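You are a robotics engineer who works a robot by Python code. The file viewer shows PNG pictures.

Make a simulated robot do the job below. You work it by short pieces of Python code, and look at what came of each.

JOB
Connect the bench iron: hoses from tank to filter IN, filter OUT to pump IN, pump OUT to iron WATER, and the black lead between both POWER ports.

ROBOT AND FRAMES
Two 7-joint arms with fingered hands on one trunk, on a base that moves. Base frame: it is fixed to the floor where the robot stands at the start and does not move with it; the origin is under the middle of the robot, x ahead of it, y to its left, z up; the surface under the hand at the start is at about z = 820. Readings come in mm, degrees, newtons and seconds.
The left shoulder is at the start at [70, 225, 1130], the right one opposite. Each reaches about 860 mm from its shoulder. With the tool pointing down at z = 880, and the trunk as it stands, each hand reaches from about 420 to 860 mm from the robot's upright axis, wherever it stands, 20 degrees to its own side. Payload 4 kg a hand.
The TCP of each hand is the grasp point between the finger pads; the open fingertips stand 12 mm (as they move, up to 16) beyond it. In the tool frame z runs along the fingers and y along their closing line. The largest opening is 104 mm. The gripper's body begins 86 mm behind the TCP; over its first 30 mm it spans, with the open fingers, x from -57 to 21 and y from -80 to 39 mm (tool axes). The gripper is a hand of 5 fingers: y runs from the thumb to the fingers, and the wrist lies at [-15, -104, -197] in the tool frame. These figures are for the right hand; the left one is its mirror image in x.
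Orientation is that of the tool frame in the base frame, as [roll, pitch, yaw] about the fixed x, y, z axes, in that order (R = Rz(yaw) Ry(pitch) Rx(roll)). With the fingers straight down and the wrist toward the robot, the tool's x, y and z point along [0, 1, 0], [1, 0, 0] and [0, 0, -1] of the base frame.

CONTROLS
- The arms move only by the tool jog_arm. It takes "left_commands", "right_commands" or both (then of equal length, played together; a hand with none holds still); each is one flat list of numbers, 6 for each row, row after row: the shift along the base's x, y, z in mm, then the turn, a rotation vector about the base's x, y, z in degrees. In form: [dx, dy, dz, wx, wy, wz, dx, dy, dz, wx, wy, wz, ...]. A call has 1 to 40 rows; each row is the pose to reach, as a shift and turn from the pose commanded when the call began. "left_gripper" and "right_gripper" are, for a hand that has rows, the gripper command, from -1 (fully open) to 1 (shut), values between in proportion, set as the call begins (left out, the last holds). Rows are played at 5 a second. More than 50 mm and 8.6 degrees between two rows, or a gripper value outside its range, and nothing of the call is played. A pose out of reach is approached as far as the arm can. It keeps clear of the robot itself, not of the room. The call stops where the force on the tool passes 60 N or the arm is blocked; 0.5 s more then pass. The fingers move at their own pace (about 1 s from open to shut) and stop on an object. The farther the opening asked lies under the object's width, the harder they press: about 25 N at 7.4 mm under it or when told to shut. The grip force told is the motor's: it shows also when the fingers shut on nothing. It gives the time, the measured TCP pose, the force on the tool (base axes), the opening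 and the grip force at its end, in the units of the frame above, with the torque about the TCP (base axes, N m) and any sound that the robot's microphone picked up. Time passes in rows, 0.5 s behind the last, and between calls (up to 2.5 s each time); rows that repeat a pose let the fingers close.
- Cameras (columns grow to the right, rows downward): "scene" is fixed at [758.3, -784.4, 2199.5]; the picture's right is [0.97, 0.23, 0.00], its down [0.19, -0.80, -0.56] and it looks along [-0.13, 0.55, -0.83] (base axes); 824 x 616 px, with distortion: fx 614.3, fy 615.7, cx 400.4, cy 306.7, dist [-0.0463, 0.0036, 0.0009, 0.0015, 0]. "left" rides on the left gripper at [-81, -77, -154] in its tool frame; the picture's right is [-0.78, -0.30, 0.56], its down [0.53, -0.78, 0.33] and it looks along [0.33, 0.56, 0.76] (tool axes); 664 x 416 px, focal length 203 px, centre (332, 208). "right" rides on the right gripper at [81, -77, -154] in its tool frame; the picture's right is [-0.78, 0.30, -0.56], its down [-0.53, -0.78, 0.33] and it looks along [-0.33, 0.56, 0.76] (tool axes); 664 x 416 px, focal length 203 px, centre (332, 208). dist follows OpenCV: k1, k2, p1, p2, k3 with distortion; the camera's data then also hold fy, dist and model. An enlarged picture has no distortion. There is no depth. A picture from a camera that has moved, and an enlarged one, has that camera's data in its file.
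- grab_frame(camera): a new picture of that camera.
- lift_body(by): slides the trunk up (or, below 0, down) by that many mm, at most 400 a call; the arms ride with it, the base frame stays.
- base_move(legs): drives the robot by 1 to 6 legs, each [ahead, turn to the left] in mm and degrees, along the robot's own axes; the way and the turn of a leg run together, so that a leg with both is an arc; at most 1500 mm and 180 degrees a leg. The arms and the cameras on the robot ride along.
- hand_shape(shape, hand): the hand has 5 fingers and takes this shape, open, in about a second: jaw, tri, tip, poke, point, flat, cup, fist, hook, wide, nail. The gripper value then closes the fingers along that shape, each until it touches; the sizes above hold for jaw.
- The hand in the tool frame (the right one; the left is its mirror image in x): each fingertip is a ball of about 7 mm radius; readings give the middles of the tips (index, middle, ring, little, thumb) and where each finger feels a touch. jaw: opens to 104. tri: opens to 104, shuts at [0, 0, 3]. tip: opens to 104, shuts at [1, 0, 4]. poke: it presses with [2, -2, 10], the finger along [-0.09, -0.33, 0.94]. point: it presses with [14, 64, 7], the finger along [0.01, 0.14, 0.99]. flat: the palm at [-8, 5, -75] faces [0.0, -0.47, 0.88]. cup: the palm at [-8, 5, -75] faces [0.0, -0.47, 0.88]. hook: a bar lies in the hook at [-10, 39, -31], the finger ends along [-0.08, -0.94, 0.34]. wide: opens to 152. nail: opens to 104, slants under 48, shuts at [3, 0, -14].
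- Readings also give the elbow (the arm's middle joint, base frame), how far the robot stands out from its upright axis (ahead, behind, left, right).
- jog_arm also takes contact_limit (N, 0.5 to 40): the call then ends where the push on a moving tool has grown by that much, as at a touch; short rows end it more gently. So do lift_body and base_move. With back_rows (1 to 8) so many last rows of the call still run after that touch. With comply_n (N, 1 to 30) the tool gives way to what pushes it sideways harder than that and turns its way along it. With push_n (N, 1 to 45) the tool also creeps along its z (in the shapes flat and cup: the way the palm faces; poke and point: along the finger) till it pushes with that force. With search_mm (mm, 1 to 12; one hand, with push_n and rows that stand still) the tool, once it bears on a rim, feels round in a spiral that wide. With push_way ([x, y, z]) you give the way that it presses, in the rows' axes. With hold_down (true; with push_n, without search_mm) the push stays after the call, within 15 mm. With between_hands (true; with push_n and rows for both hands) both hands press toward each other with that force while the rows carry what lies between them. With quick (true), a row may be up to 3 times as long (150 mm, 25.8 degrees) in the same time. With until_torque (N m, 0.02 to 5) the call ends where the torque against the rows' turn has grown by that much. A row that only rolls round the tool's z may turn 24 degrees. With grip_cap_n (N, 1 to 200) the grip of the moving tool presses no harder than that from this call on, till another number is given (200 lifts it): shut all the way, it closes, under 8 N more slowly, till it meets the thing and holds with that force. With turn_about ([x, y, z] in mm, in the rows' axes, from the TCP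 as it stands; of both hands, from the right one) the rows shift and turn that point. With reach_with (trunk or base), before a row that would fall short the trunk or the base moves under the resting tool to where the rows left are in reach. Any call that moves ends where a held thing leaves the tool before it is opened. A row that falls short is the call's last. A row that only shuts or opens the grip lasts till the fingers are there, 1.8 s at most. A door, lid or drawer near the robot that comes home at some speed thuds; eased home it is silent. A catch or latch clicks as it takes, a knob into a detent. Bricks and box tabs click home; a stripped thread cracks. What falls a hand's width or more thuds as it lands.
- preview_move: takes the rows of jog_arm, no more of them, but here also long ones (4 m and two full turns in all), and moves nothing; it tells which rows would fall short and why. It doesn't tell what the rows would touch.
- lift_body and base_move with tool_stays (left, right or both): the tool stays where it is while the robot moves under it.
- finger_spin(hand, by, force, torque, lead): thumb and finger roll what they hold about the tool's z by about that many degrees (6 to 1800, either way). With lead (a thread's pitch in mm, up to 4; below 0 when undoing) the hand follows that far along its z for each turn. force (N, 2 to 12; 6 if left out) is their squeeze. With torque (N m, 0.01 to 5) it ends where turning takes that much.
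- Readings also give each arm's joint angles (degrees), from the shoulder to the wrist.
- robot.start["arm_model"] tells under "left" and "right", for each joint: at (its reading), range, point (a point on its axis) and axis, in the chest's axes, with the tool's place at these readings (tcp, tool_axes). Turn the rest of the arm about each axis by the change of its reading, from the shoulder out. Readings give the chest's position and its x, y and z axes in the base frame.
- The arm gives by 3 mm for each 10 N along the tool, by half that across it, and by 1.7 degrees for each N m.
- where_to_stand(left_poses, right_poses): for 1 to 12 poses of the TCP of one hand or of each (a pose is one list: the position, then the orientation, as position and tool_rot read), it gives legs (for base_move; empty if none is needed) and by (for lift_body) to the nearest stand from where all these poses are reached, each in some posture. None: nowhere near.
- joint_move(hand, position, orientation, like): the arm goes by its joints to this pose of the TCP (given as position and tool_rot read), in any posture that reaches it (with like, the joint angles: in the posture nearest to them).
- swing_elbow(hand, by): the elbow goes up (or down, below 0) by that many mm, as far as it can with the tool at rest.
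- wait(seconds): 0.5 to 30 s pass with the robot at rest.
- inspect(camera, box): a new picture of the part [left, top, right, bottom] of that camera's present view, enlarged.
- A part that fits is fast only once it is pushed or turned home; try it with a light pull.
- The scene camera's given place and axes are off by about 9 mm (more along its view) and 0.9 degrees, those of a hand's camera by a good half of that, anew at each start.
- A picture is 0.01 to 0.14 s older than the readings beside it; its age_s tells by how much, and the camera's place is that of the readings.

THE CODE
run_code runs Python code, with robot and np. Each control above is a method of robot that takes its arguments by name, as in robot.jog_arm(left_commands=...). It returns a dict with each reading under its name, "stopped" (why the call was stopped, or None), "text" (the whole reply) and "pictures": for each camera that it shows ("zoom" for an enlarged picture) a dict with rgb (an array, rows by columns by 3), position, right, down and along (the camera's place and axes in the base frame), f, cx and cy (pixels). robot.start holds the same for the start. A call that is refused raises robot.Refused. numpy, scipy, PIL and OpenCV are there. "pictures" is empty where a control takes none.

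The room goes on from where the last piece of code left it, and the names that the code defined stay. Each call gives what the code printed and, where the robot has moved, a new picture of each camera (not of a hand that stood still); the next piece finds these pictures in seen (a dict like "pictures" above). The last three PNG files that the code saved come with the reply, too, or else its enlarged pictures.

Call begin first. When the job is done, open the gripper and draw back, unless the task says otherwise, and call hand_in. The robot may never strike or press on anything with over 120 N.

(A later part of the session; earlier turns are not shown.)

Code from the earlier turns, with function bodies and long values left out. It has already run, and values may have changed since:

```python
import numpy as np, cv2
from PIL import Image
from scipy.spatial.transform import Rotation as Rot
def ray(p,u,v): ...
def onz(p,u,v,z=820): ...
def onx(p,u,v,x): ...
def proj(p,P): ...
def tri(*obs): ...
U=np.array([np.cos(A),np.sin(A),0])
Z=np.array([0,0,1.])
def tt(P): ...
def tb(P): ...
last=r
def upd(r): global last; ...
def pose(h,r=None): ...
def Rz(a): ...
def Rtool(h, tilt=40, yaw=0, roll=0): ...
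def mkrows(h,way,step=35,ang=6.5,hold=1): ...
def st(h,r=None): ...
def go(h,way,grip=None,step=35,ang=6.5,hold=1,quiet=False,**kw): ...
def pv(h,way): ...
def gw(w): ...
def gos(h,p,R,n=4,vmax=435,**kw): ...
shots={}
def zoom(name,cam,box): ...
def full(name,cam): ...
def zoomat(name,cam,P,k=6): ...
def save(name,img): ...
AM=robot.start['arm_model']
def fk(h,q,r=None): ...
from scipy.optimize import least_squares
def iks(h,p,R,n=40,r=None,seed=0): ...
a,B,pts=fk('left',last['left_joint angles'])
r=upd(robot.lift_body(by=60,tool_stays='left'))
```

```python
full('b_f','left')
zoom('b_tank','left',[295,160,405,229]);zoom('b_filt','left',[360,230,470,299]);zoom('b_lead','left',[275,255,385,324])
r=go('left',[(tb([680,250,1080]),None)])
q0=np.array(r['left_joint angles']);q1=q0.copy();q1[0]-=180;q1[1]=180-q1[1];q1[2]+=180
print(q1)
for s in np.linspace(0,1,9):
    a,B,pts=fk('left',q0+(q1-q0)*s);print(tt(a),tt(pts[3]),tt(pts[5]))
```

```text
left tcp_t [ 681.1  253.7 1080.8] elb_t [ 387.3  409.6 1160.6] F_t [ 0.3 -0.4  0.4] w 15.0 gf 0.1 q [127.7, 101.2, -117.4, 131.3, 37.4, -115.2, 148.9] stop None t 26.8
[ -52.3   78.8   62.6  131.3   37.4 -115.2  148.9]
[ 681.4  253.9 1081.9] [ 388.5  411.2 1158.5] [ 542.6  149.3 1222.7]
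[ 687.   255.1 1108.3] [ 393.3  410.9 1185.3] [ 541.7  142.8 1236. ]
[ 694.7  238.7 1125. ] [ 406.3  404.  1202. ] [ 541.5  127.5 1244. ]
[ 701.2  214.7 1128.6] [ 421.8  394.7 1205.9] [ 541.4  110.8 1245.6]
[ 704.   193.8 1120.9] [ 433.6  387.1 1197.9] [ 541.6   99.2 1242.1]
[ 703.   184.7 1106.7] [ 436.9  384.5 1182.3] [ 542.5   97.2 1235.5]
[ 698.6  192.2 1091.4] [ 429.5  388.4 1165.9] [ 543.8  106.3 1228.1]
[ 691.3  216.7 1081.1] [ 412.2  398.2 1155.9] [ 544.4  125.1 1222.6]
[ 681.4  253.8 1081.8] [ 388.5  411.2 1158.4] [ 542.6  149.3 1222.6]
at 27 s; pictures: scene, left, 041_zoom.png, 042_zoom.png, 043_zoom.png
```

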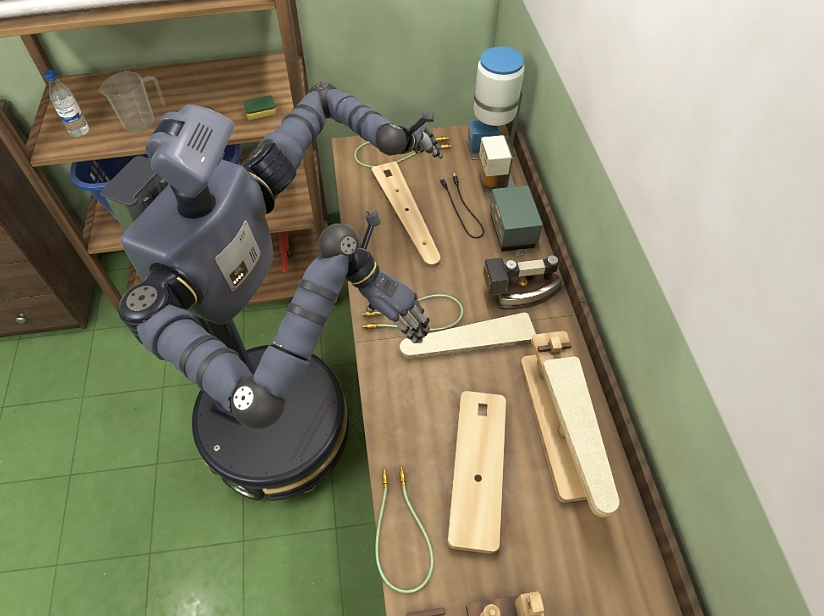

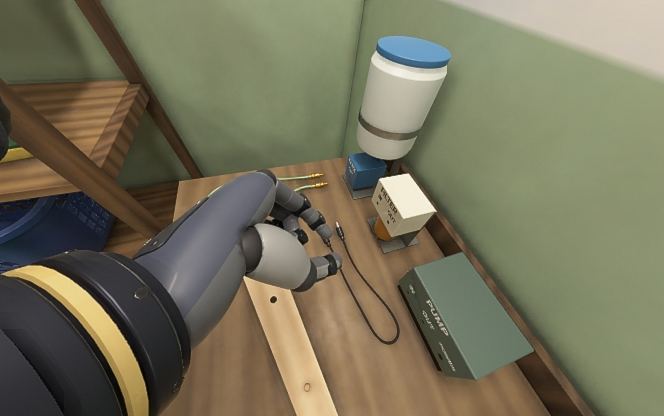

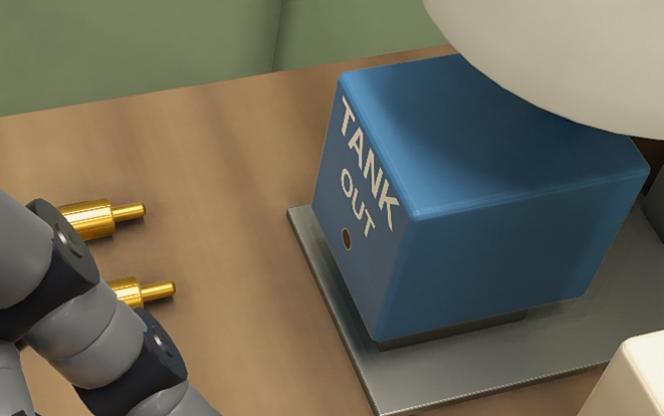

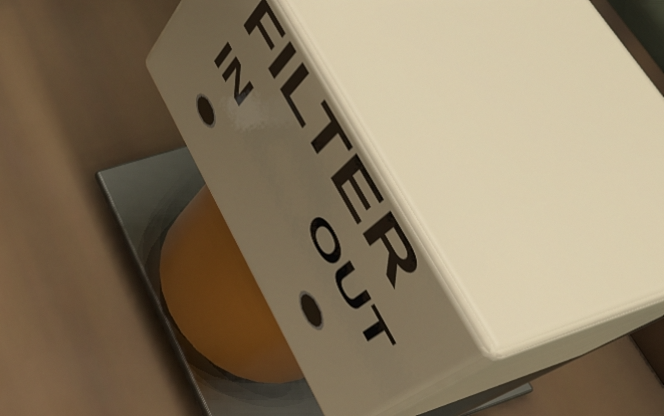

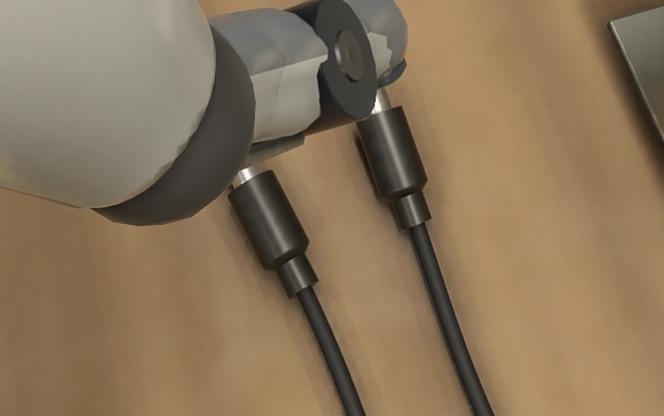

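```python
def eul(R): return [float(x) for x in Rot.from_matrix(R).as_euler('xyz',degrees=True)]
def jm(h,p,R,like):
    r=upd(robot.joint_move(hand=h,position=[float(x) for x in p],orientation=eul(R),like=[float(x) for x in like]));st(h);return r
q0=np.array(last['left_joint angles']);q1=np.array([-14,48,47,113.6,7.4,-98,105])
for s in np.linspace(0,1,7):
    a,B,pts=fk('left',q0+(q1-q0)*s);print(tt(a),tt(pts[3]),tt(pts[5]))
r=jm('left',tb([730,380,1020]),Rtool('left',40),q1)
```

```text
[ 681.4  253.9 1081.9] [ 388.5  411.2 1158.5] [ 542.6  149.3 1222.7]
[ 723.6  219.6 1154.3] [ 422.4  394.5 1196. ] [ 553.4  120.2 1260. ]
[ 754.3  154.8 1190.5] [ 462.3  364.6 1194.3] [ 561.9   82.8 1278.9]
[ 774.5  110.3 1190.2] [ 487.2  336.9 1154.1] [ 574.2   66.3 1279.5]
[ 791.1  125.2 1156.6] [ 479.8  323.4 1089.7] [ 595.5   90.3 1259.3]
[ 790.7  217.9 1091.4] [ 431.5  329.7 1025.2] [ 612.4  162.7 1214.6]
[ 731.2  382.2 1021.4] [345.6 352.8 987.3] [ 591.6  278.4 1161.9]
left tcp_t [ 730.8  380.6 1021. ] elb_t [ 330.6  394.  1040.4] F_t [ 0.3  1.1 -0.6] w 15.0 gf 0.0 q [-29.8, 57.0, 50.7, 113.6, 17.7, -95.8, 117.5] stop None t 32.4
at 32 s; pictures: scene, left
```

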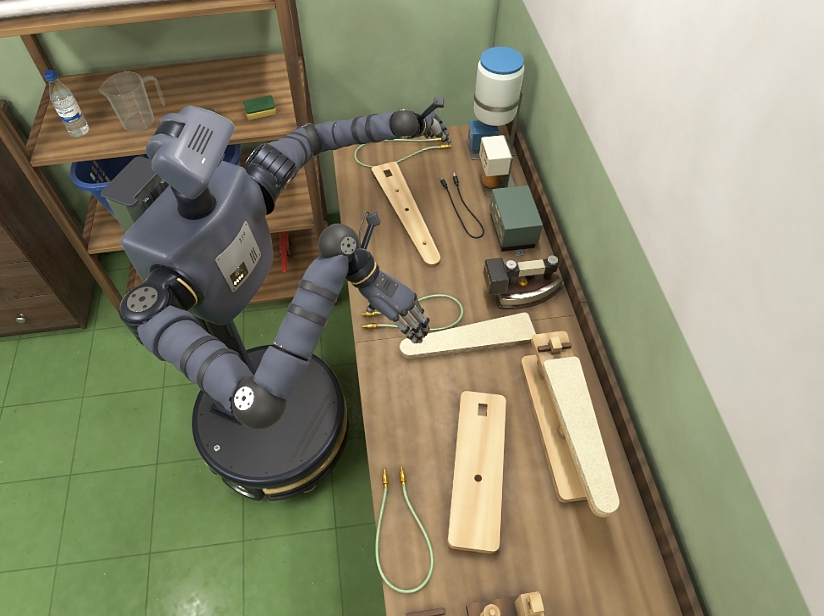

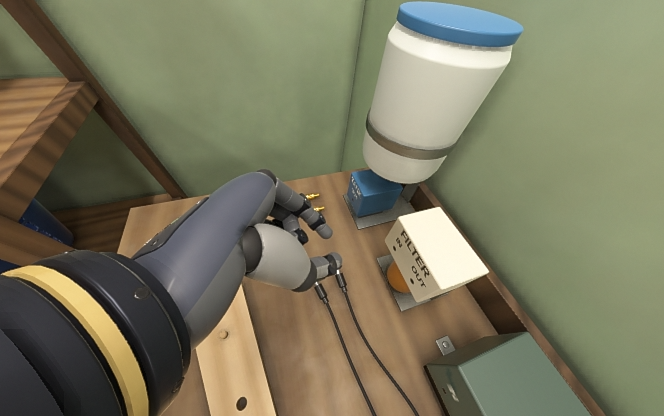

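```python
s=shots
PT={}
PT['tank'],e=tri((s['a_tank'],271.5,223.5),(s['b_tank'],347,238.5));print(tt(PT['tank']),e)
PT['fin'],e=tri((s['a_filt'],230,107.5),(s['b_filt'],206,110));print(tt(PT['fin']),e)
PT['fout'],e=tri((s['a_filt'],353,338),(s['b_filt'],311.5,309.5));print(tt(PT['fout']),e)
def crop(p,P,half=60,sc=2):
    u,v=proj(p,P);M=np.array([[sc,0,-(u-half)*sc],[0,sc,-(v-half)*sc]],float)
    return cv2.warpAffine(p['rgb'],M,(2*half*sc,2*half*sc),flags=cv2.INTER_CUBIC)
views={'c':([740,470,920],Rtool('left',55,10,0)),'d':([740,440,930],Rtool('left',45,-15,15)),'e':([750,330,960],Rtool('left',55,25,-15)),'f':([740,400,940],Rtool('left',35,0,25))}
for n,(P,R) in views.items():
    print(n);pv('left',[(tb(P),R)])
    o=tb(P)+R@np.array([-81,-77,-154]);print('cam',tt(o),'wrist',tt(tb(P)+R@np.array([15,-104,-197])))
```

```text
[838.6 538.7 863.6] [0.8, 0.8]
[839.9 394.6 922.3] [0.6, 0.6]
[840.3 345.3 921.9] [0.5, 0.5]
c
every row is in reach
left fingertips at the last pose, as now bent (base frame): [[515.0, 720.0, 918.0], [484.0, 679.0, 938.0], [473.0, 668.0, 930.0], [463.0, 661.0, 925.0], [530.0, 693.0, 917.0]]
cam [ 674.9  380.3 1074.7] wrist [ 590.7  338.1 1020.7]
d
every row is in reach
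left fingertips at the last pose, as now bent (base frame): [[532.0, 692.0, 931.0], [492.0, 662.0, 954.0], [475.0, 658.0, 947.0], [463.0, 657.0, 944.0], [534.0, 662.0, 923.0]]
cam [ 659.8  340.  1070.6] wrist [ 560.6  349.6 1027.4]
e
every row is in reach
left fingertips at the last pose, as now bent (base frame): [[572.0, 591.0, 954.0], [549.0, 547.0, 979.0], [541.0, 532.0, 971.0], [535.0, 522.0, 967.0], [593.0, 569.0, 961.0]]
cam [ 692.3  265.2 1129.3] wrist [ 627.4  190.7 1084.2]
f
every row is in reach
left fingertips at the last pose, as now bent (base frame): [[542.0, 655.0, 943.0], [519.0, 610.0, 967.0], [503.0, 603.0, 964.0], [491.0, 597.0, 963.0], [551.0, 628.0, 930.0]]
cam [ 718.   257.3 1063.9] wrist [ 614.7  241.2 1034.5]
at 32 s; pictures: scene
```

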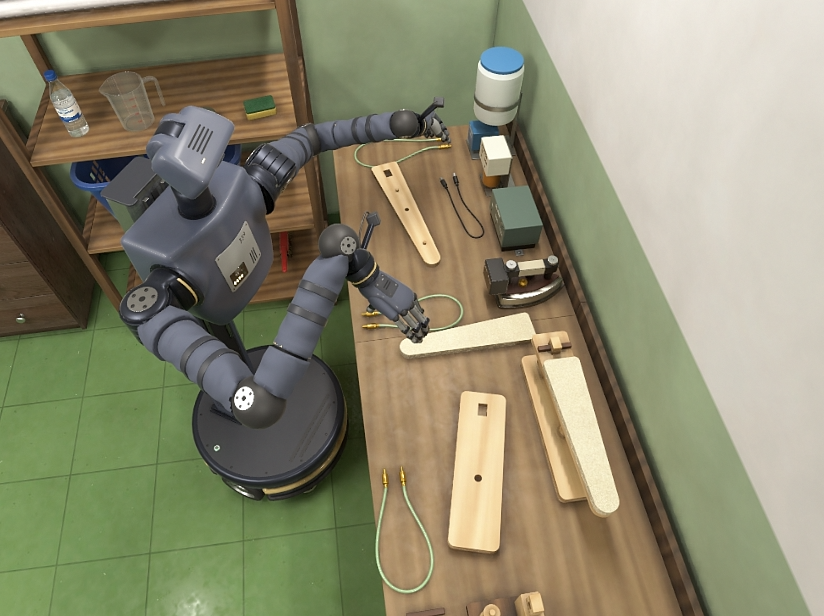

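```python
def sheet(items,cols=4):
    ims=[]
    for im,t in items:
        im=im.copy();cv2.putText(im,t,(3,14),0,.45,(255,255,0),1);ims.append(im)
    while len(ims)%cols: ims.append(np.zeros_like(ims[0]))
    return np.vstack([np.hstack(ims[i:i+cols]) for i in range(0,len(ims),cols)])
for n,(P,R) in views.items():
    r=go('left',[(tb(P),R)],hold=3)
    if r['stopped']:break
    for k in ['tank','fin','fout']: zoomat(n+'_'+k,'left',PT[k])
save('sh',sheet([(crop(shots[n+'_'+k],PT[k]),n+k) for k in ['tank','fin','fout'] for n in views]))
```

```text
left tcp_t [738.7 469.5 917.1] elb_t [283.9 367.4 982. ] F_t [ 0.1 -0.2 -0.2] w 15.0 gf 0.0 q [-29.0, 43.2, 42.7, 99.3, -6.0, -69.8, 135.4] stop None t 33.8
left tcp_t [739.1 439.7 931.4] elb_t [ 255.3  404.8 1034.9] F_t [-0.1 -0.1  0. ] w 15.0 gf 0.1 q [-45.5, 47.4, 47.6, 104.2, 0.1, -55.1, 119.2] stop None t 35.5
left tcp_t [751.2 329.5 960.9] elb_t [368.5 311.7 956.6] F_t [-0.2 -0.  -0.1] w 15.0 gf 0.0 q [-3.1, 43.6, 23.9, 109.0, -8.8, -104.1, 147.6] stop None t 38.2
left tcp_t [740.1 401.8 940.1] elb_t [ 345.4  388.1 1030.2] F_t [0.  0.1 0. ] w 15.0 gf 0.1 q [-26.5, 57.8, 24.8, 104.8, -9.2, -93.3, 122.4] stop None t 40.4
at 40 s; pictures: scene, left, sh.png
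```

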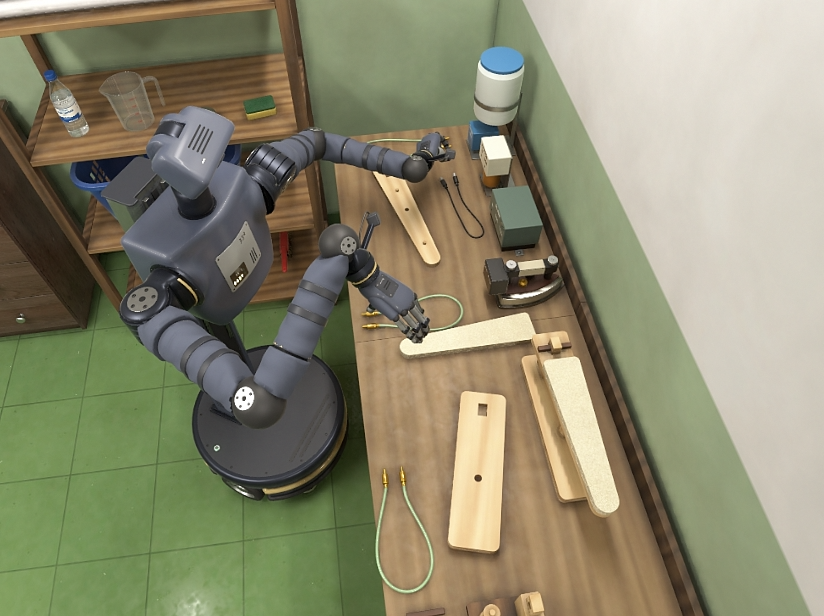

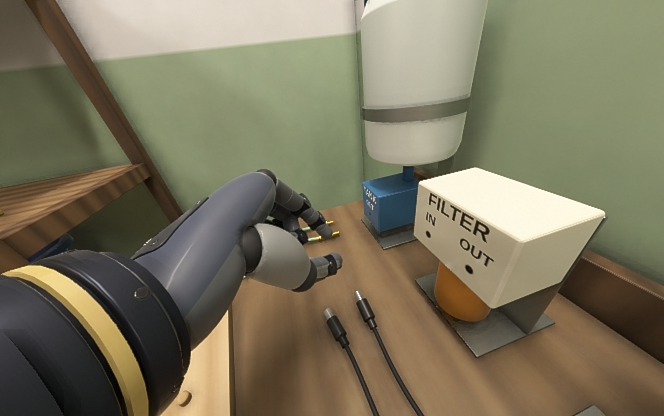

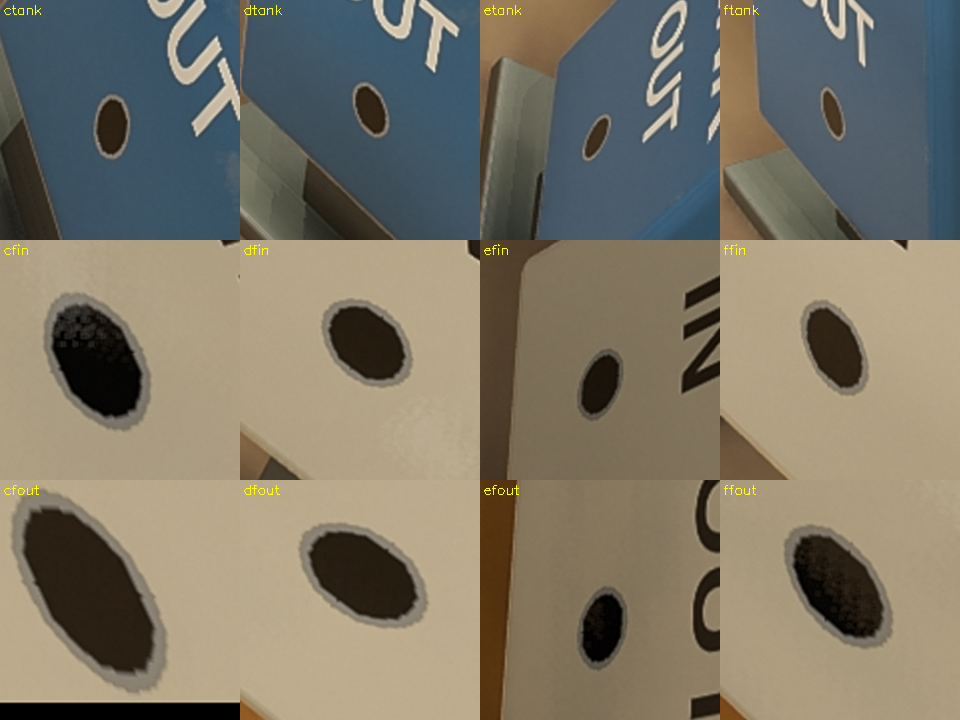

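```python
obs=[('a_tank','tank',271.5,223.5),('b_tank','tank',347,238.5),('a_filt','fin',230,107.5),('b_filt','fin',206,110),('a_filt','fout',353,338),('b_filt','fout',311.5,309.5)]
cs={'tank':[(112,126.5),(370.5,109.5),(597,137),(833,113)],'fin':[(97,361.5),(366.5,342.5),(600,384),(834.5,347)],'fout':[(89,590),(363,575),(602.5,627.5),(838,586)]}
for i,k in enumerate(['tank','fin','fout']):
    for j,n in enumerate(views):
        u0,v0=proj(shots[n+'_'+k],PT[k]);x,y=cs[k][j]
        obs.append((n+'_'+k,k,u0+(x-240*j-120)/2,v0+(y-240*i-120)/2))
CAL={'left':np.zeros(6),'right':np.zeros(6),'scene':np.zeros(6)}
def cor(p,c=None):
    c=CAL[p['cam']] if c is None else c
    q=dict(p);M=np.stack([p['right'],p['down'],p['along']],1)
    uu,_,vv=np.linalg.svd(M);M=uu@vv
    q['position']=p['position']+M@c[:3];M=M@Rot.from_rotvec(np.radians(c[3:6])).as_matrix()
    q['right'],q['down'],q['along']=M.T;return q
def bundle(obs,cams=('left',),verbose=True):
    names=sorted({o[1] for o in obs});nc=len(cams)
    X0=[tri(*[(cor(shots[o[0]]),o[2],o[3]) for o in obs if o[1]==k])[0] for k in names]
    def f(x):
        res=[]
        for sn,k,u,v in obs:
            p=shots[sn];c=x[6*cams.index(p['cam']):][:6] if p['cam'] in cams else None
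            o,d=ray(cor(p,c),u,v);X=x[6*nc+3*names.index(k):][:3];res+=list(np.cross(X-o,d)/0.4)
        for i in range(nc): res+=list(x[6*i:6*i+3]/4)+list(x[6*i+3:6*i+6]/0.5)
        return np.array(res)
    s=least_squares(f,np.r_[np.concatenate([CAL[c] for c in cams]),np.ravel(X0)])
    sd=np.sqrt(np.diag(np.linalg.inv(s.jac.T@s.jac)))
    for i,c in enumerate(cams): CAL[c]=s.x[6*i:6*i+6];print(c,np.round(CAL[c],2).tolist(),np.round(sd[6*i:6*i+6],2).tolist())
    for i,k in enumerate(names): PT[k]=s.x[6*nc+3*i:][:3];print(k,tt(PT[k]),sd[6*nc+3*i:][:3])
    if verbose: print([(o[0],round(float(np.linalg.norm(s.fun[3*i:3*i+3])*.4),1)) for i,o in enumerate(obs)])
bundle(obs)
for n in ['a_f','b_f']+[n+'_tank' for n in views]:
    p=shots[n];print(n,p['tR'].T@(p['position']-p['tp']),np.round(p['tR'].T@p['along'],3).tolist())
```

```text
left [1.34, -1.23, -5.35, -0.48, 0.3, -0.77] [0.92, 0.87, 0.82, 0.14, 0.15, 0.19]
fin [843.3 391.3 925.2] [0.5 0.6 0.6]
fout [844.3 341.3 925.1] [0.5 0.6 0.7]
tank [841.4 535.6 864.7] [0.5 0.9 0.8]
[('a_tank', 0.4), ('b_tank', 0.4), ('a_filt', 0.3), ('b_filt', 0.2), ('a_filt', 0.4), ('b_filt', 0.2), ('c_tank', 0.4), ('d_tank', 0.9), ('e_tank', 0.4), ('f_tank', 0.3), ('c_fin', 0.2), ('d_fin', 0.6), ('e_fin', 0.4), ('f_fin', 0.3), ('c_fout', 0.2), ('d_fout', 0.7), ('e_fout', 0.5), ('f_fout', 0.4)]
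a_f [ -81.1  -77.  -152.6] [0.335, 0.557, 0.76]
b_f [ -82.5  -75.8 -152.9] [0.334, 0.558, 0.76]
c_tank [ -81.7  -78.2 -153.1] [0.334, 0.556, 0.761]
d_tank [ -84.1  -76.9 -151. ] [0.336, 0.556, 0.76]
e_tank [ -82.9  -77.4 -152.4] [0.337, 0.556, 0.759]
f_tank [ -82.1  -78.1 -153.8] [0.335, 0.554, 0.762]
at 40 s; pictures: none, as the robot has not moved
```

```python
r=go('left',[(tb([730,520,900]),Rtool('left',40))],hold=3)
zoomat('p1','left',tb([783,570,827]),k=5)
r=go('left',[(tb([720,590,880]),Rtool('left',40,0,10))],hold=3)
zoomat('p2','left',tb([783,570,827]),k=5)
```

```text
left tcp_t [731.2 520.6 899.6] elb_t [ 284.   389.8 1014.7] F_t [0.1 0.1 0.1] w 15.0 gf 0.0 q [-35.2, 48.1, 52.5, 89.2, 15.6, -63.2, 109.9] stop None t 42.2
left tcp_t [719.8 589.7 880.4] elb_t [ 277.3  389.4 1014.2] F_t [ 0.2  0.3 -0.4] w 15.0 gf 0.0 q [-36.7, 47.4, 51.9, 79.2, 5.7, -50.5, 109.8] stop None t 43.5
at 44 s; pictures: scene, left, 084_zoom.png, 087_zoom.png
```

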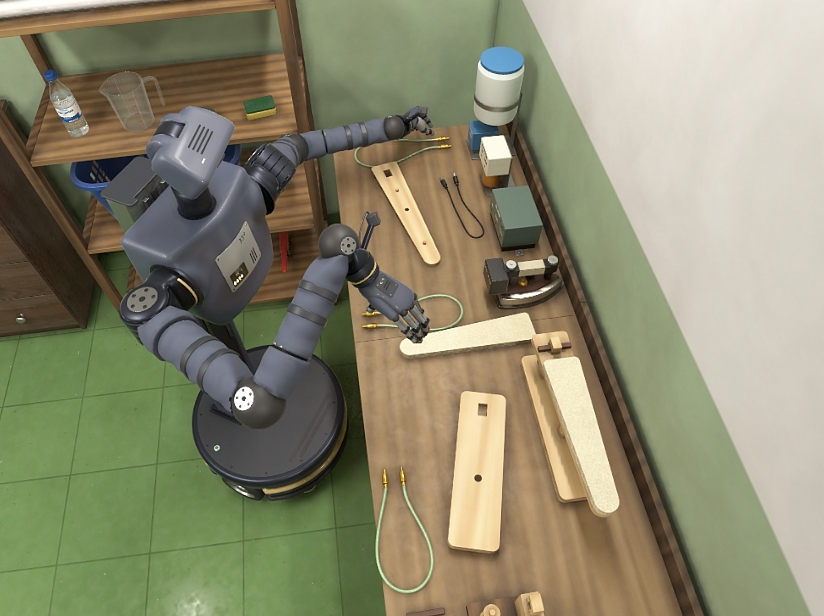

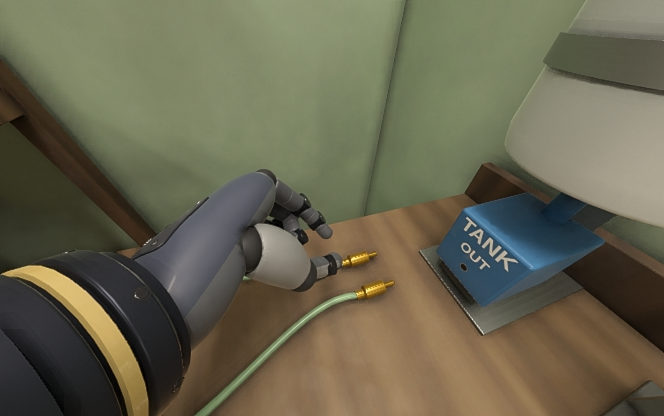

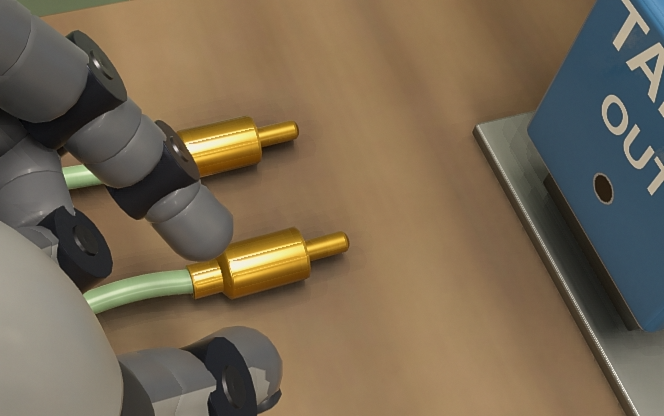

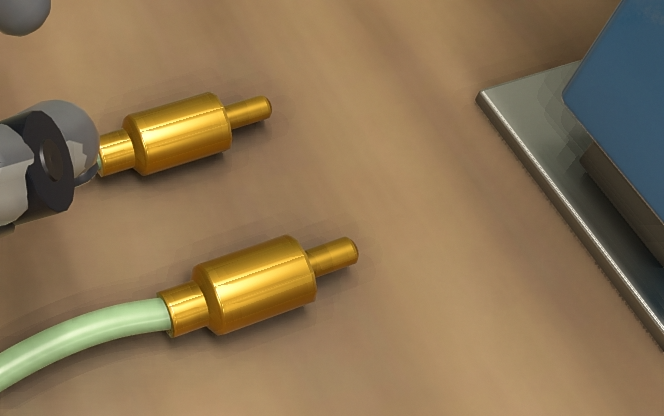

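```python
C=lambda n:cor(shots[n])
a,e=tri((C('p1'),297,129.5),(C('p2'),269.5,106.5),(C('a_plug'),382,175),(C('b_tank'),145,210.5));print('A tip',tt(a),e)
b,e=tri((C('p1'),348,240.5),(C('p2'),356,249),(C('a_plug'),409,264),(C('b_tank'),174,288));print('B tip',tt(b),e)
b2,e=tri((C('p1'),190,282),(C('p2'),166,315));print('B ferrule end',tt(b2),e)
c,e=tri((C('p1'),473,127),(C('p2'),478,94),(C('a_tank'),170,203),(C('b_tank'),287,209));print('plate corner',tt(c),e)
z=a[2]
for n,(u,v) in dict(Afront=(222,120.5),Aback=(135,145),Afer=(100,155),Atop=(170,101),Abot=(187,163),Bfront=(303,268),Bback=(207,301),Bfer=(166,315),Btop=(245,249),Bbot=(268,319),pin1=(330,242),pin2=(338,269)).items(): print(n,tt(onz(C('p2'),u,v,z)))
def diam(p,a,b,X):
    o,d1=ray(p,*a);o,d2=ray(p,*b);return np.linalg.norm(d1-d2)*np.linalg.norm(X-o)
print(diam(C('p2'),(245,249),(268,319),b),diam(C('p2'),(330,242),(338,269),b))
```

```text
A tip [785.3 595.3 826.5] [0.7, 0.9, 0.1, 1.1]
B tip [786.6 555.9 826.8] [0.4, 1.0, 0.3, 1.0]
B ferrule end [739.3 552.4 833.2] [0.3, 0.3]
plate corner [842.1 586.5 821.5] [0.5, 1.0, 0.8, 0.4]
Afront [773.1 595.4 826.5]
Aback [749.9 595.1 826.5]
Afer [740.9 594.9 826.5]
Atop [762.9 604.2 826.5]
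Abot [760.  587.  826.5]
Bfront [774.3 555.8 826.5]
Bback [750.9 555.3 826.5]
Bfer [741.3 555.  826.5]
Btop [763.9 563.5 826.5]
Bbot [761.8 548.  826.5]
pin1 [783.1 559.5 826.5]
pin2 [781.7 553.4 826.5]
15.146026796526572 5.778066782765817
at 44 s; pictures: none, as the robot has not moved
```

```python
def tips(h,r=None):
    r=r or last;p,R=pose(h,r);t=np.array(r[h+'_fingertips']);return p+R@t[0],p+R@t[4]
def mark(p,pts,rad=None):
    im=p['rgb'].copy();q=cor(p)
    for P in pts:
        u,v=proj(q,P);cv2.drawMarker(im,(int(round(u)),int(round(v))),(255,0,0),cv2.MARKER_CROSS,10,1)
        if rad: cv2.circle(im,(int(round(u)),int(round(v))),int(round(rad*q['f']/((P-q['position'])@q['along']))),(255,0,0),1)
    return im
R=Rtool('left',40,0.7)
G=tb([759.5,595.3,827])
tipoff=np.array([-0.5,-0.6,3.3])
r=go('left',[(G-R@tipoff+Z*18,R)],grip=gw(27),step=20,hold=4)
print(r['left_fingertips'],[tt(x) for x in tips('left')])
p=zoomat('g1','left',G+Z*8,k=5);save('m',mark(p,tips('left'),7))
z=zoomat('g1s','scene',G,k=8)
save('m2',z['rgb'])
```

```text
left tcp_t [755.2 595.8 846.6] elb_t [ 326.1  388.5 1024.3] F_t [ 0.2  0.2 -0.2] w 25.9 gf 0.0 q [-27.9, 54.5, 44.3, 62.7, 18.9, -45.4, 106.4] stop None t 45.0
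[[-0.6, 20.5, 4.6], [9.3, -5.0, -47.0], [24.6, -7.0, -55.0], [37.2, -7.6, -62.5], [0.3, -22.2, 2.9]] [array([758.2, 616.4, 843.4]), array([757.2, 573.7, 844.2])]
at 45 s; pictures: scene, left, m.png, m2.png
```

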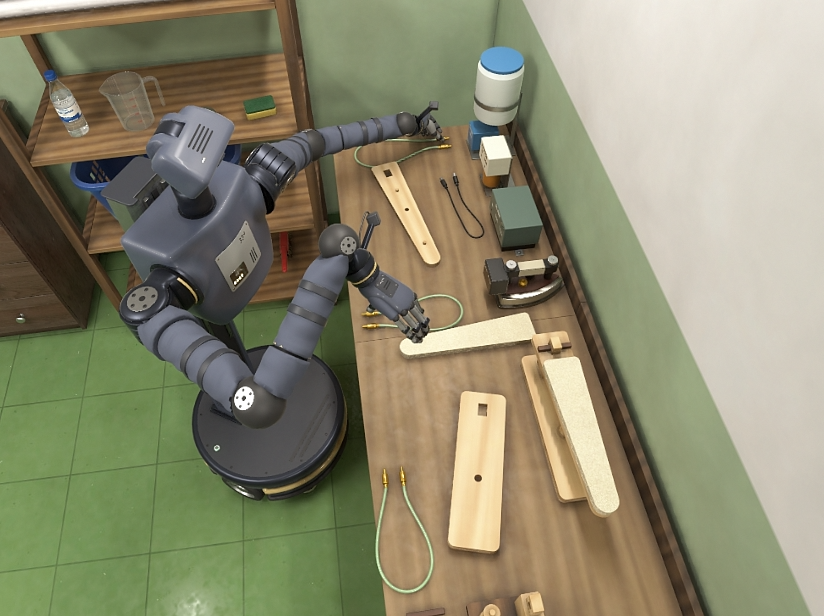

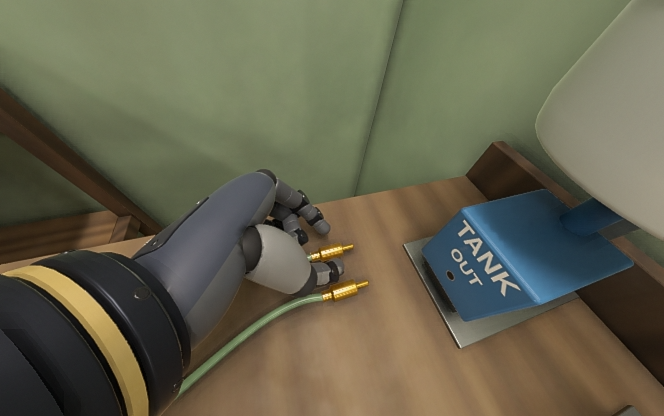

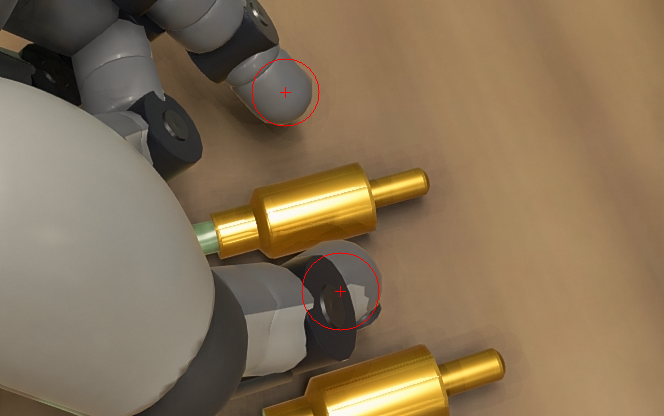

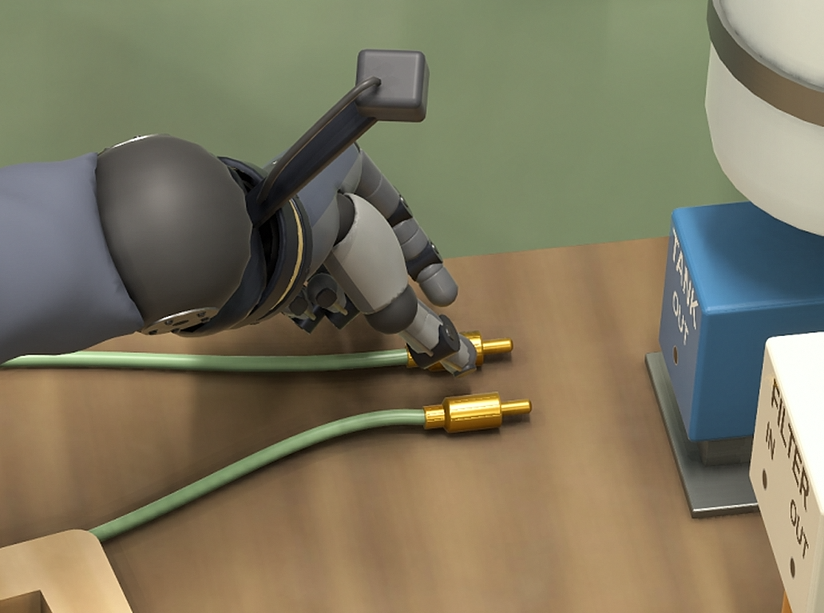

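```python
def mv(h,d,step=4,hold=1,**kw):
    # relative shift in bench axes (u,v,z), from the commanded pose
    d=tb(d);n=int(max(1,np.ceil(np.linalg.norm(d)/step)))
    rows=[list(d*i/n)+[0,0,0] for i in range(1,n+1)];rows+=[rows[-1]]*hold
    k={h+'_commands':[float(x) for x in np.ravel(rows)]}
    if 'grip' in kw:k[h+'_gripper']=kw.pop('grip')
    q=kw.pop('quiet',False)
    r=upd(robot.jog_arm(**k,**kw))
    if not q: st(h)
    return r
r=mv('left',[1.5,0,-12],step=6)
r=mv('left',[0,0,-9],step=1,contact_limit=3)
print(r['text']);print([tt(x) for x in tips('left')])
p=zoomat('g1','left',G,k=5);save('m',mark(p,tips('left'),7))
z=zoomat('g1s','scene',G,k=8)
save('m2',z['rgb'])
```

```text
left tcp_t [755.8 594.9 834.5] elb_t [ 331.4  382.  1021.3] F_t [ 0.8  0.  -0.4] w 25.9 gf 0.1 q [-25.9, 54.2, 42.4, 60.7, 17.9, -43.9, 106.8] stop None t 45.9
left tcp_t [756.7 594.6 832.4] elb_t [ 334.8  383.4 1020. ] F_t [-0.6  0.   0.9] w 26.4 gf 0.1 q [-25.3, 54.1, 42.0, 60.3, 17.6, -43.6, 106.8] stop stopped in row 5 (left hand): the force on the tool changed by as much as was asked; the commanded pose now lies on the row's line, as far along as the tool got t 47.5
clock: 47.5
left_position: [490.5, 828.0, 832.4]
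left_tool_rot: [-179.9, 39.7, -157.8]
left_contact_force: [-0.6, -0.2, 0.9]
left_ft_torque: [-0.05, -0.03, 0.04]
left_gripper_width: 26.4
left_finger_force: 0.1
left_shape: tip
left_fingertips: [[-0.6, 20.5, 4.6], [9.3, -5.0, -47.0], [24.6, -7.0, -55.0], [37.2, -7.6, -62.5], [0.0, -20.6, 3.7]]
left_touch: [-, -, -, -, [4.3, -23.2, 12.0]]
left_joint angles: [-25.3, 54.1, 42.0, 60.3, 17.6, -43.6, 106.8]
left_elbow: [173.5, 478.5, 1020.0]
right_position: [584.3, -128.8, 1171.3]
right_tool_rot: [-179.9, -0.1, 79.8]
right_contact_force: [0.7, -0.2, -0.1]
right_ft_torque: [0.0, -0.01, -0.04]
right_gripper_width: 103.6
right_finger_force: 0.1
right_shape: jaw
right_fingertips: [[5.9, 58.4, 2.2], [-10.4, 60.2, 3.3], [-27.7, 59.4, -0.1], [-43.0, 57.1, -19.3], [0.3, -59.4, 1.6]]
right_joint angles: [95.5, 19.0, -64.1, 103.2, -117.1, 109.1, -107.4]
right_elbow: [402.7, -391.7, 1235.0]
left joints allow a turn about the tool's z of: [80.0, -60.0]
trunk travel left (down, up): [-687.0, 253.0]
robot x, y, heading: [76.5, -13.9, -10.3]
stands out: [594.0, 270.0, 936.0, 385.0]
chest position: [78.6, -14.7, 1192.4]
chest axes: [[0.9843, -0.1767, 0.0], [0.1767, 0.9843, 0.0], [0.0, 0.0, 1.0]]
stopped in row 5 (left hand): the force on the tool changed by as much as was asked; the commanded pose now lies on the row's line, as far along as the tool got
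[array([759.8, 615.1, 829.2]), array([759.4, 574. , 829.6])]
at 47 s; pictures: scene, left, m.png, m2.png
```

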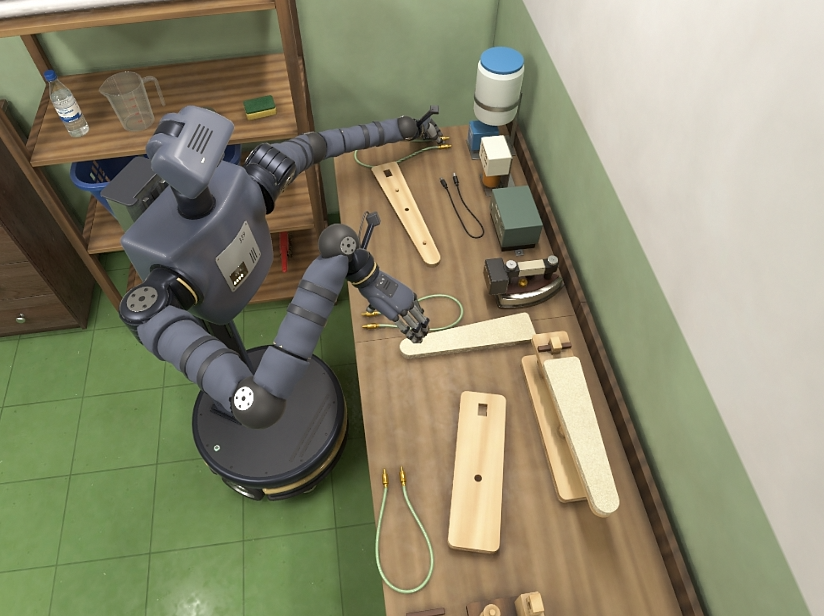

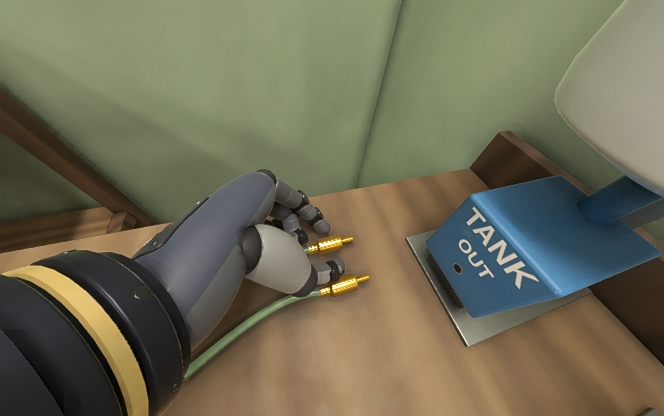

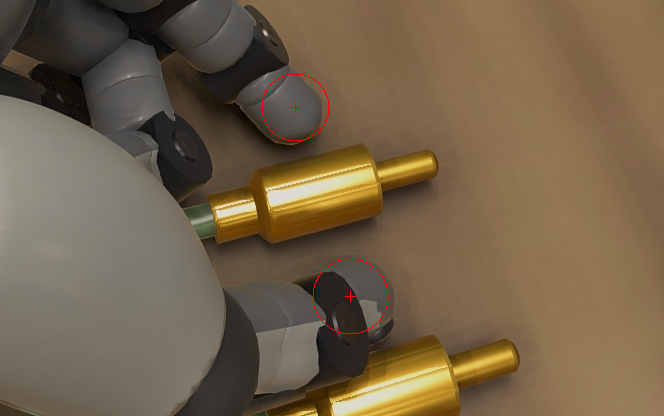

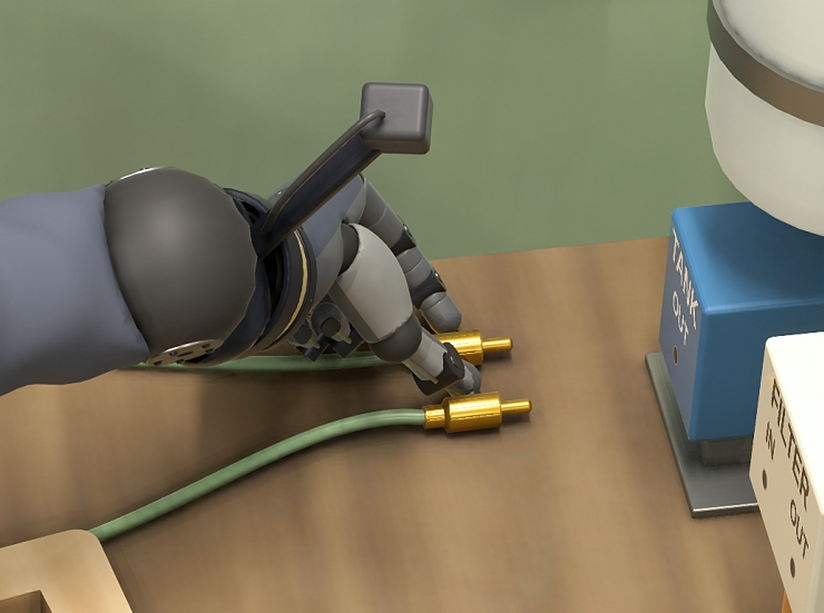

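```python
r=mv('left',[0,0,0],hold=7,grip=1,grip_cap_n=15)
print(r['left_fingertips'],r.get('left_touch'));print([tt(x) for x in tips('left')])
p=zoomat('g1','left',G,k=6);save('m',mark(p,tips('left'),7))
```

```text
left tcp_t [757.  594.6 832.2] elb_t [ 334.8  383.4 1020. ] F_t [-0.1 -0.3  0.9] w 11.7 gf 6.2 q [-25.3, 54.1, 41.9, 60.3, 17.5, -43.6, 106.9] stop None t 50.0
[[-0.4, 11.3, 3.4], [7.9, -1.7, -58.9], [25.3, -4.9, -64.8], [36.9, -5.0, -70.2], [-0.8, -13.9, 2.9]] [[0.5, 6.9, 4.3], None, None, None, [-0.4, -8.5, 3.8]]
[array([759.2, 605.9, 829.8]), array([759.6, 580.7, 830.5])]
at 50 s; pictures: scene, left, m.png
```

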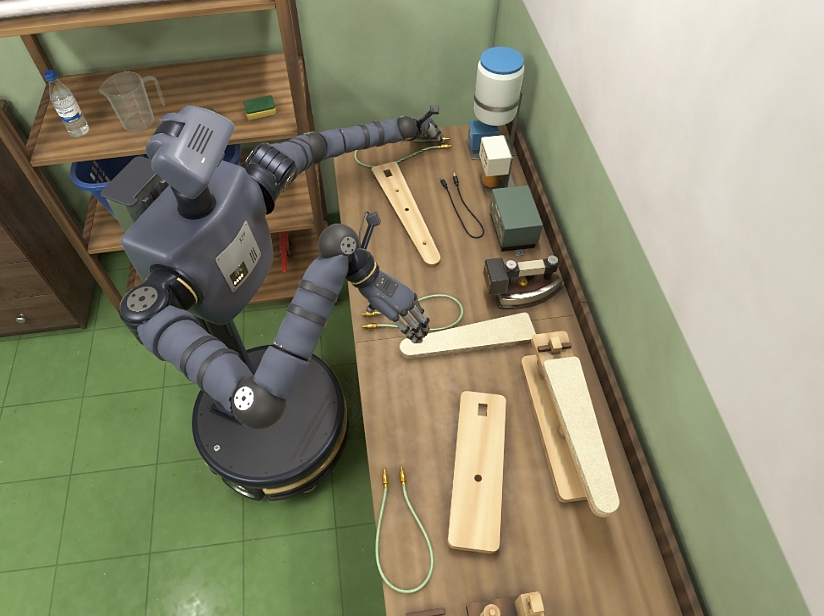

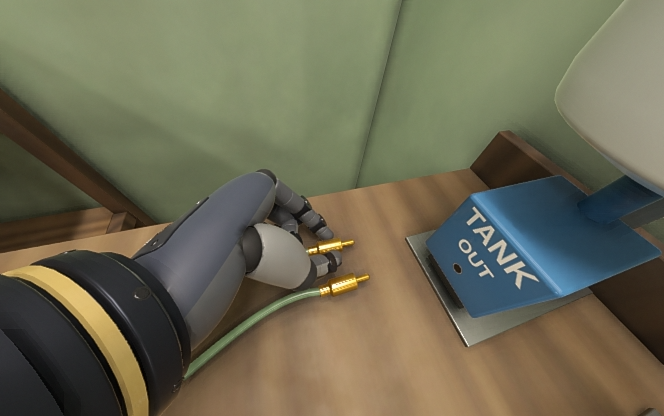

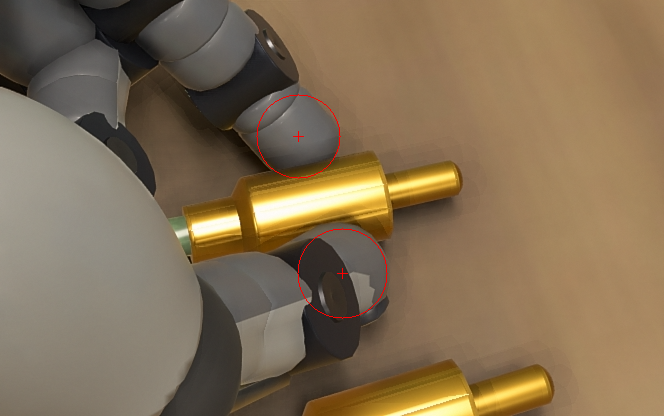

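```python
r=mv('left',[0,0,0],hold=5)
print(r['left_fingertips'],r.get('left_touch'))
r=mv('left',[0,0,20],step=5,hold=3)
print(r['left_fingertips'],r.get('left_touch'));print([tt(x) for x in tips('left')])
p=zoomat('g1','left',pose('left')[0]+U*8,k=6);save('m',mark(p,tips('left'),7))
z=zoomat('g1s','scene',G+U*30,k=8)
save('m2',z['rgb'])
```

```text
left tcp_t [757.  594.6 832.2] elb_t [ 334.8  383.4 1020. ] F_t [ 0.1 -0.   0.4] w 11.7 gf 6.8 q [-25.3, 54.1, 41.9, 60.3, 17.5, -43.6, 106.9] stop None t 51.3
[[-0.4, 11.3, 3.4], [7.9, -1.7, -58.9], [25.3, -4.9, -64.8], [36.9, -5.0, -70.2], [-0.8, -13.9, 2.9]] [[-0.3, 6.7, 4.1], None, None, None, [0.4, -8.2, 3.7]]
left tcp_t [757.2 594.9 851.4] elb_t [ 329.3  384.2 1025.8] F_t [-0.1  0.3 -0.3] w 11.6 gf 7.3 q [-27.3, 54.6, 44.8, 63.1, 18.8, -46.4, 105.7] stop None t 52.8
[[-0.4, 11.3, 3.4], [7.9, -1.7, -58.9], [25.3, -4.9, -64.8], [36.9, -5.0, -70.2], [0.5, -13.3, 3.5]] [[0.0, 6.5, 4.6], None, None, None, [0.2, -7.9, 3.3]]
[array([759.5, 606.3, 849. ]), array([759.3, 581.7, 848.4])]
at 53 s; pictures: scene, left, m.png, m2.png
```

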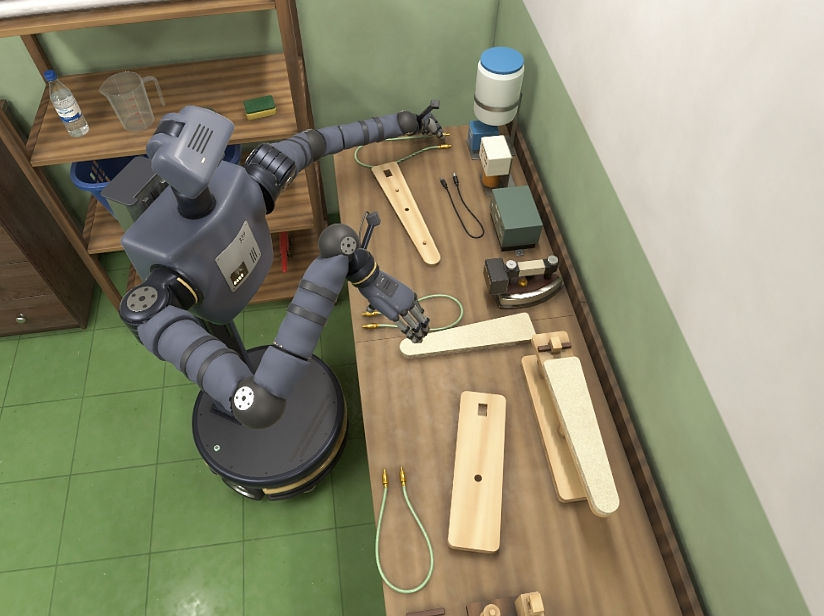

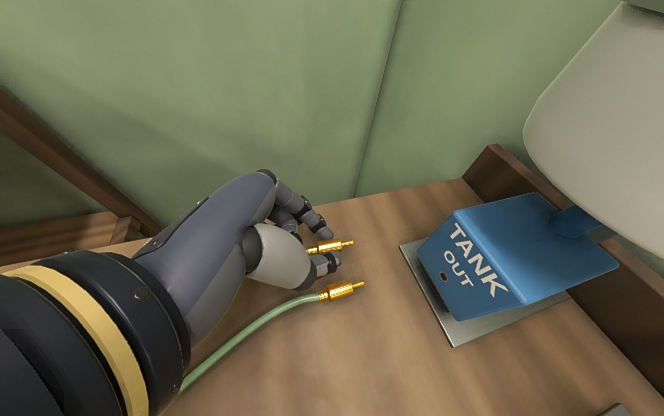

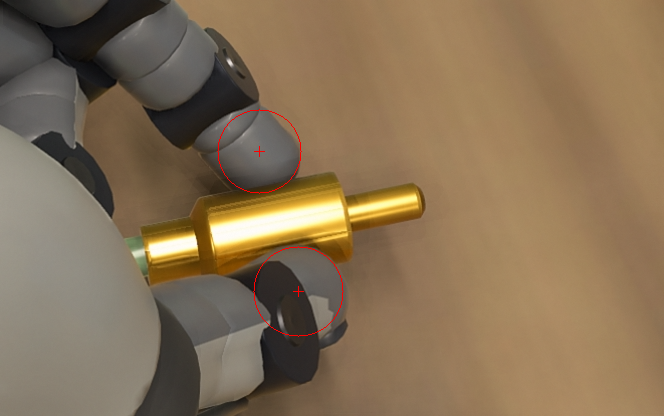

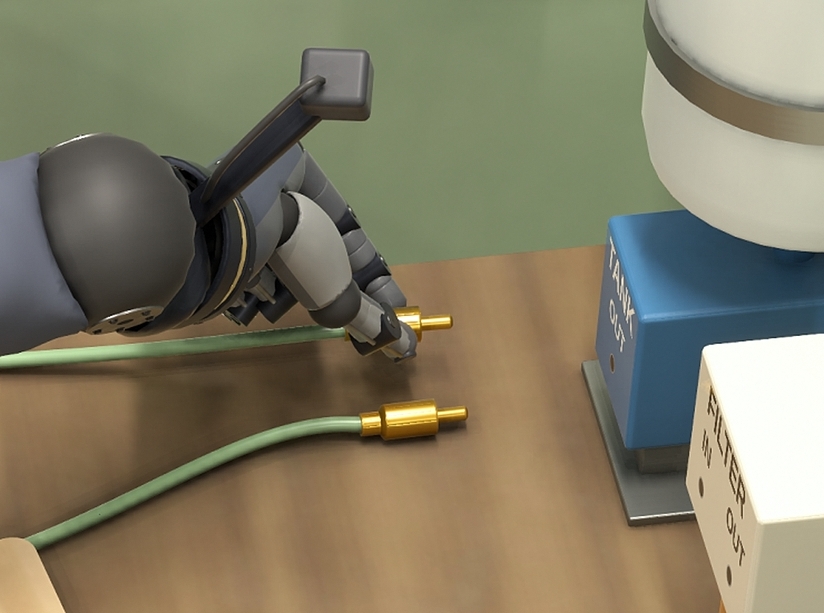

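```python
r=mv('left',[0,0,0],hold=5,grip=1,grip_cap_n=35)
print(r['left_fingertips'],r.get('left_touch'))
tipT=Rtool('left',40,0.7).T@(tb([785.3,594.3,826.8])-tb([757,594.6,832.2]));print(tipT)
R=Rtool('left',40,0.8)
r=go('left',[(pose('left')[0]+Z*18,None),(PT['tank']-U*12-R@tipT,R)],step=12,hold=3)
print(r['left_fingertips'],r.get('left_touch'))
p=zoomat('i1','left',PT['tank']-U*25,k=6)
z=zoomat('i1s','scene',PT['tank']-U*10,k=10)
```

```text
left tcp_t [757.3 594.9 851.4] elb_t [ 329.3  384.2 1025.8] F_t [ 0.2  0.2 -0. ] w 10.6 gf 11.1 q [-27.3, 54.6, 44.7, 63.1, 18.8, -46.3, 105.7] stop None t 54.1
[[-1.6, 10.8, 3.9], [7.9, -1.7, -58.9], [25.5, -4.7, -65.2], [36.9, -5.0, -70.2], [0.5, -13.3, 3.5]] [[-1.4, 7.4, 4.1], None, None, None, [0.0, -7.8, 4.0]]
[-18.2  -0.6  22.3]
left tcp_t [801.3 537.3 870.9] elb_t [ 360.9  377.1 1024.8] F_t [-0.2 -0.1  0.1] w 10.3 gf 11.5 q [-18.6, 56.8, 36.0, 67.2, 14.2, -54.5, 112.1] stop None t 56.7
[[-1.6, 10.8, 3.9], [7.9, -1.7, -58.9], [25.5, -4.7, -65.2], [36.9, -5.0, -70.2], [-0.7, -13.1, 2.8]] [[-0.4, 6.4, 4.8], None, None, None, [-0.7, -7.9, 3.8]]
at 57 s; pictures: scene, left, 116_zoom.png, 118_zoom.png
```

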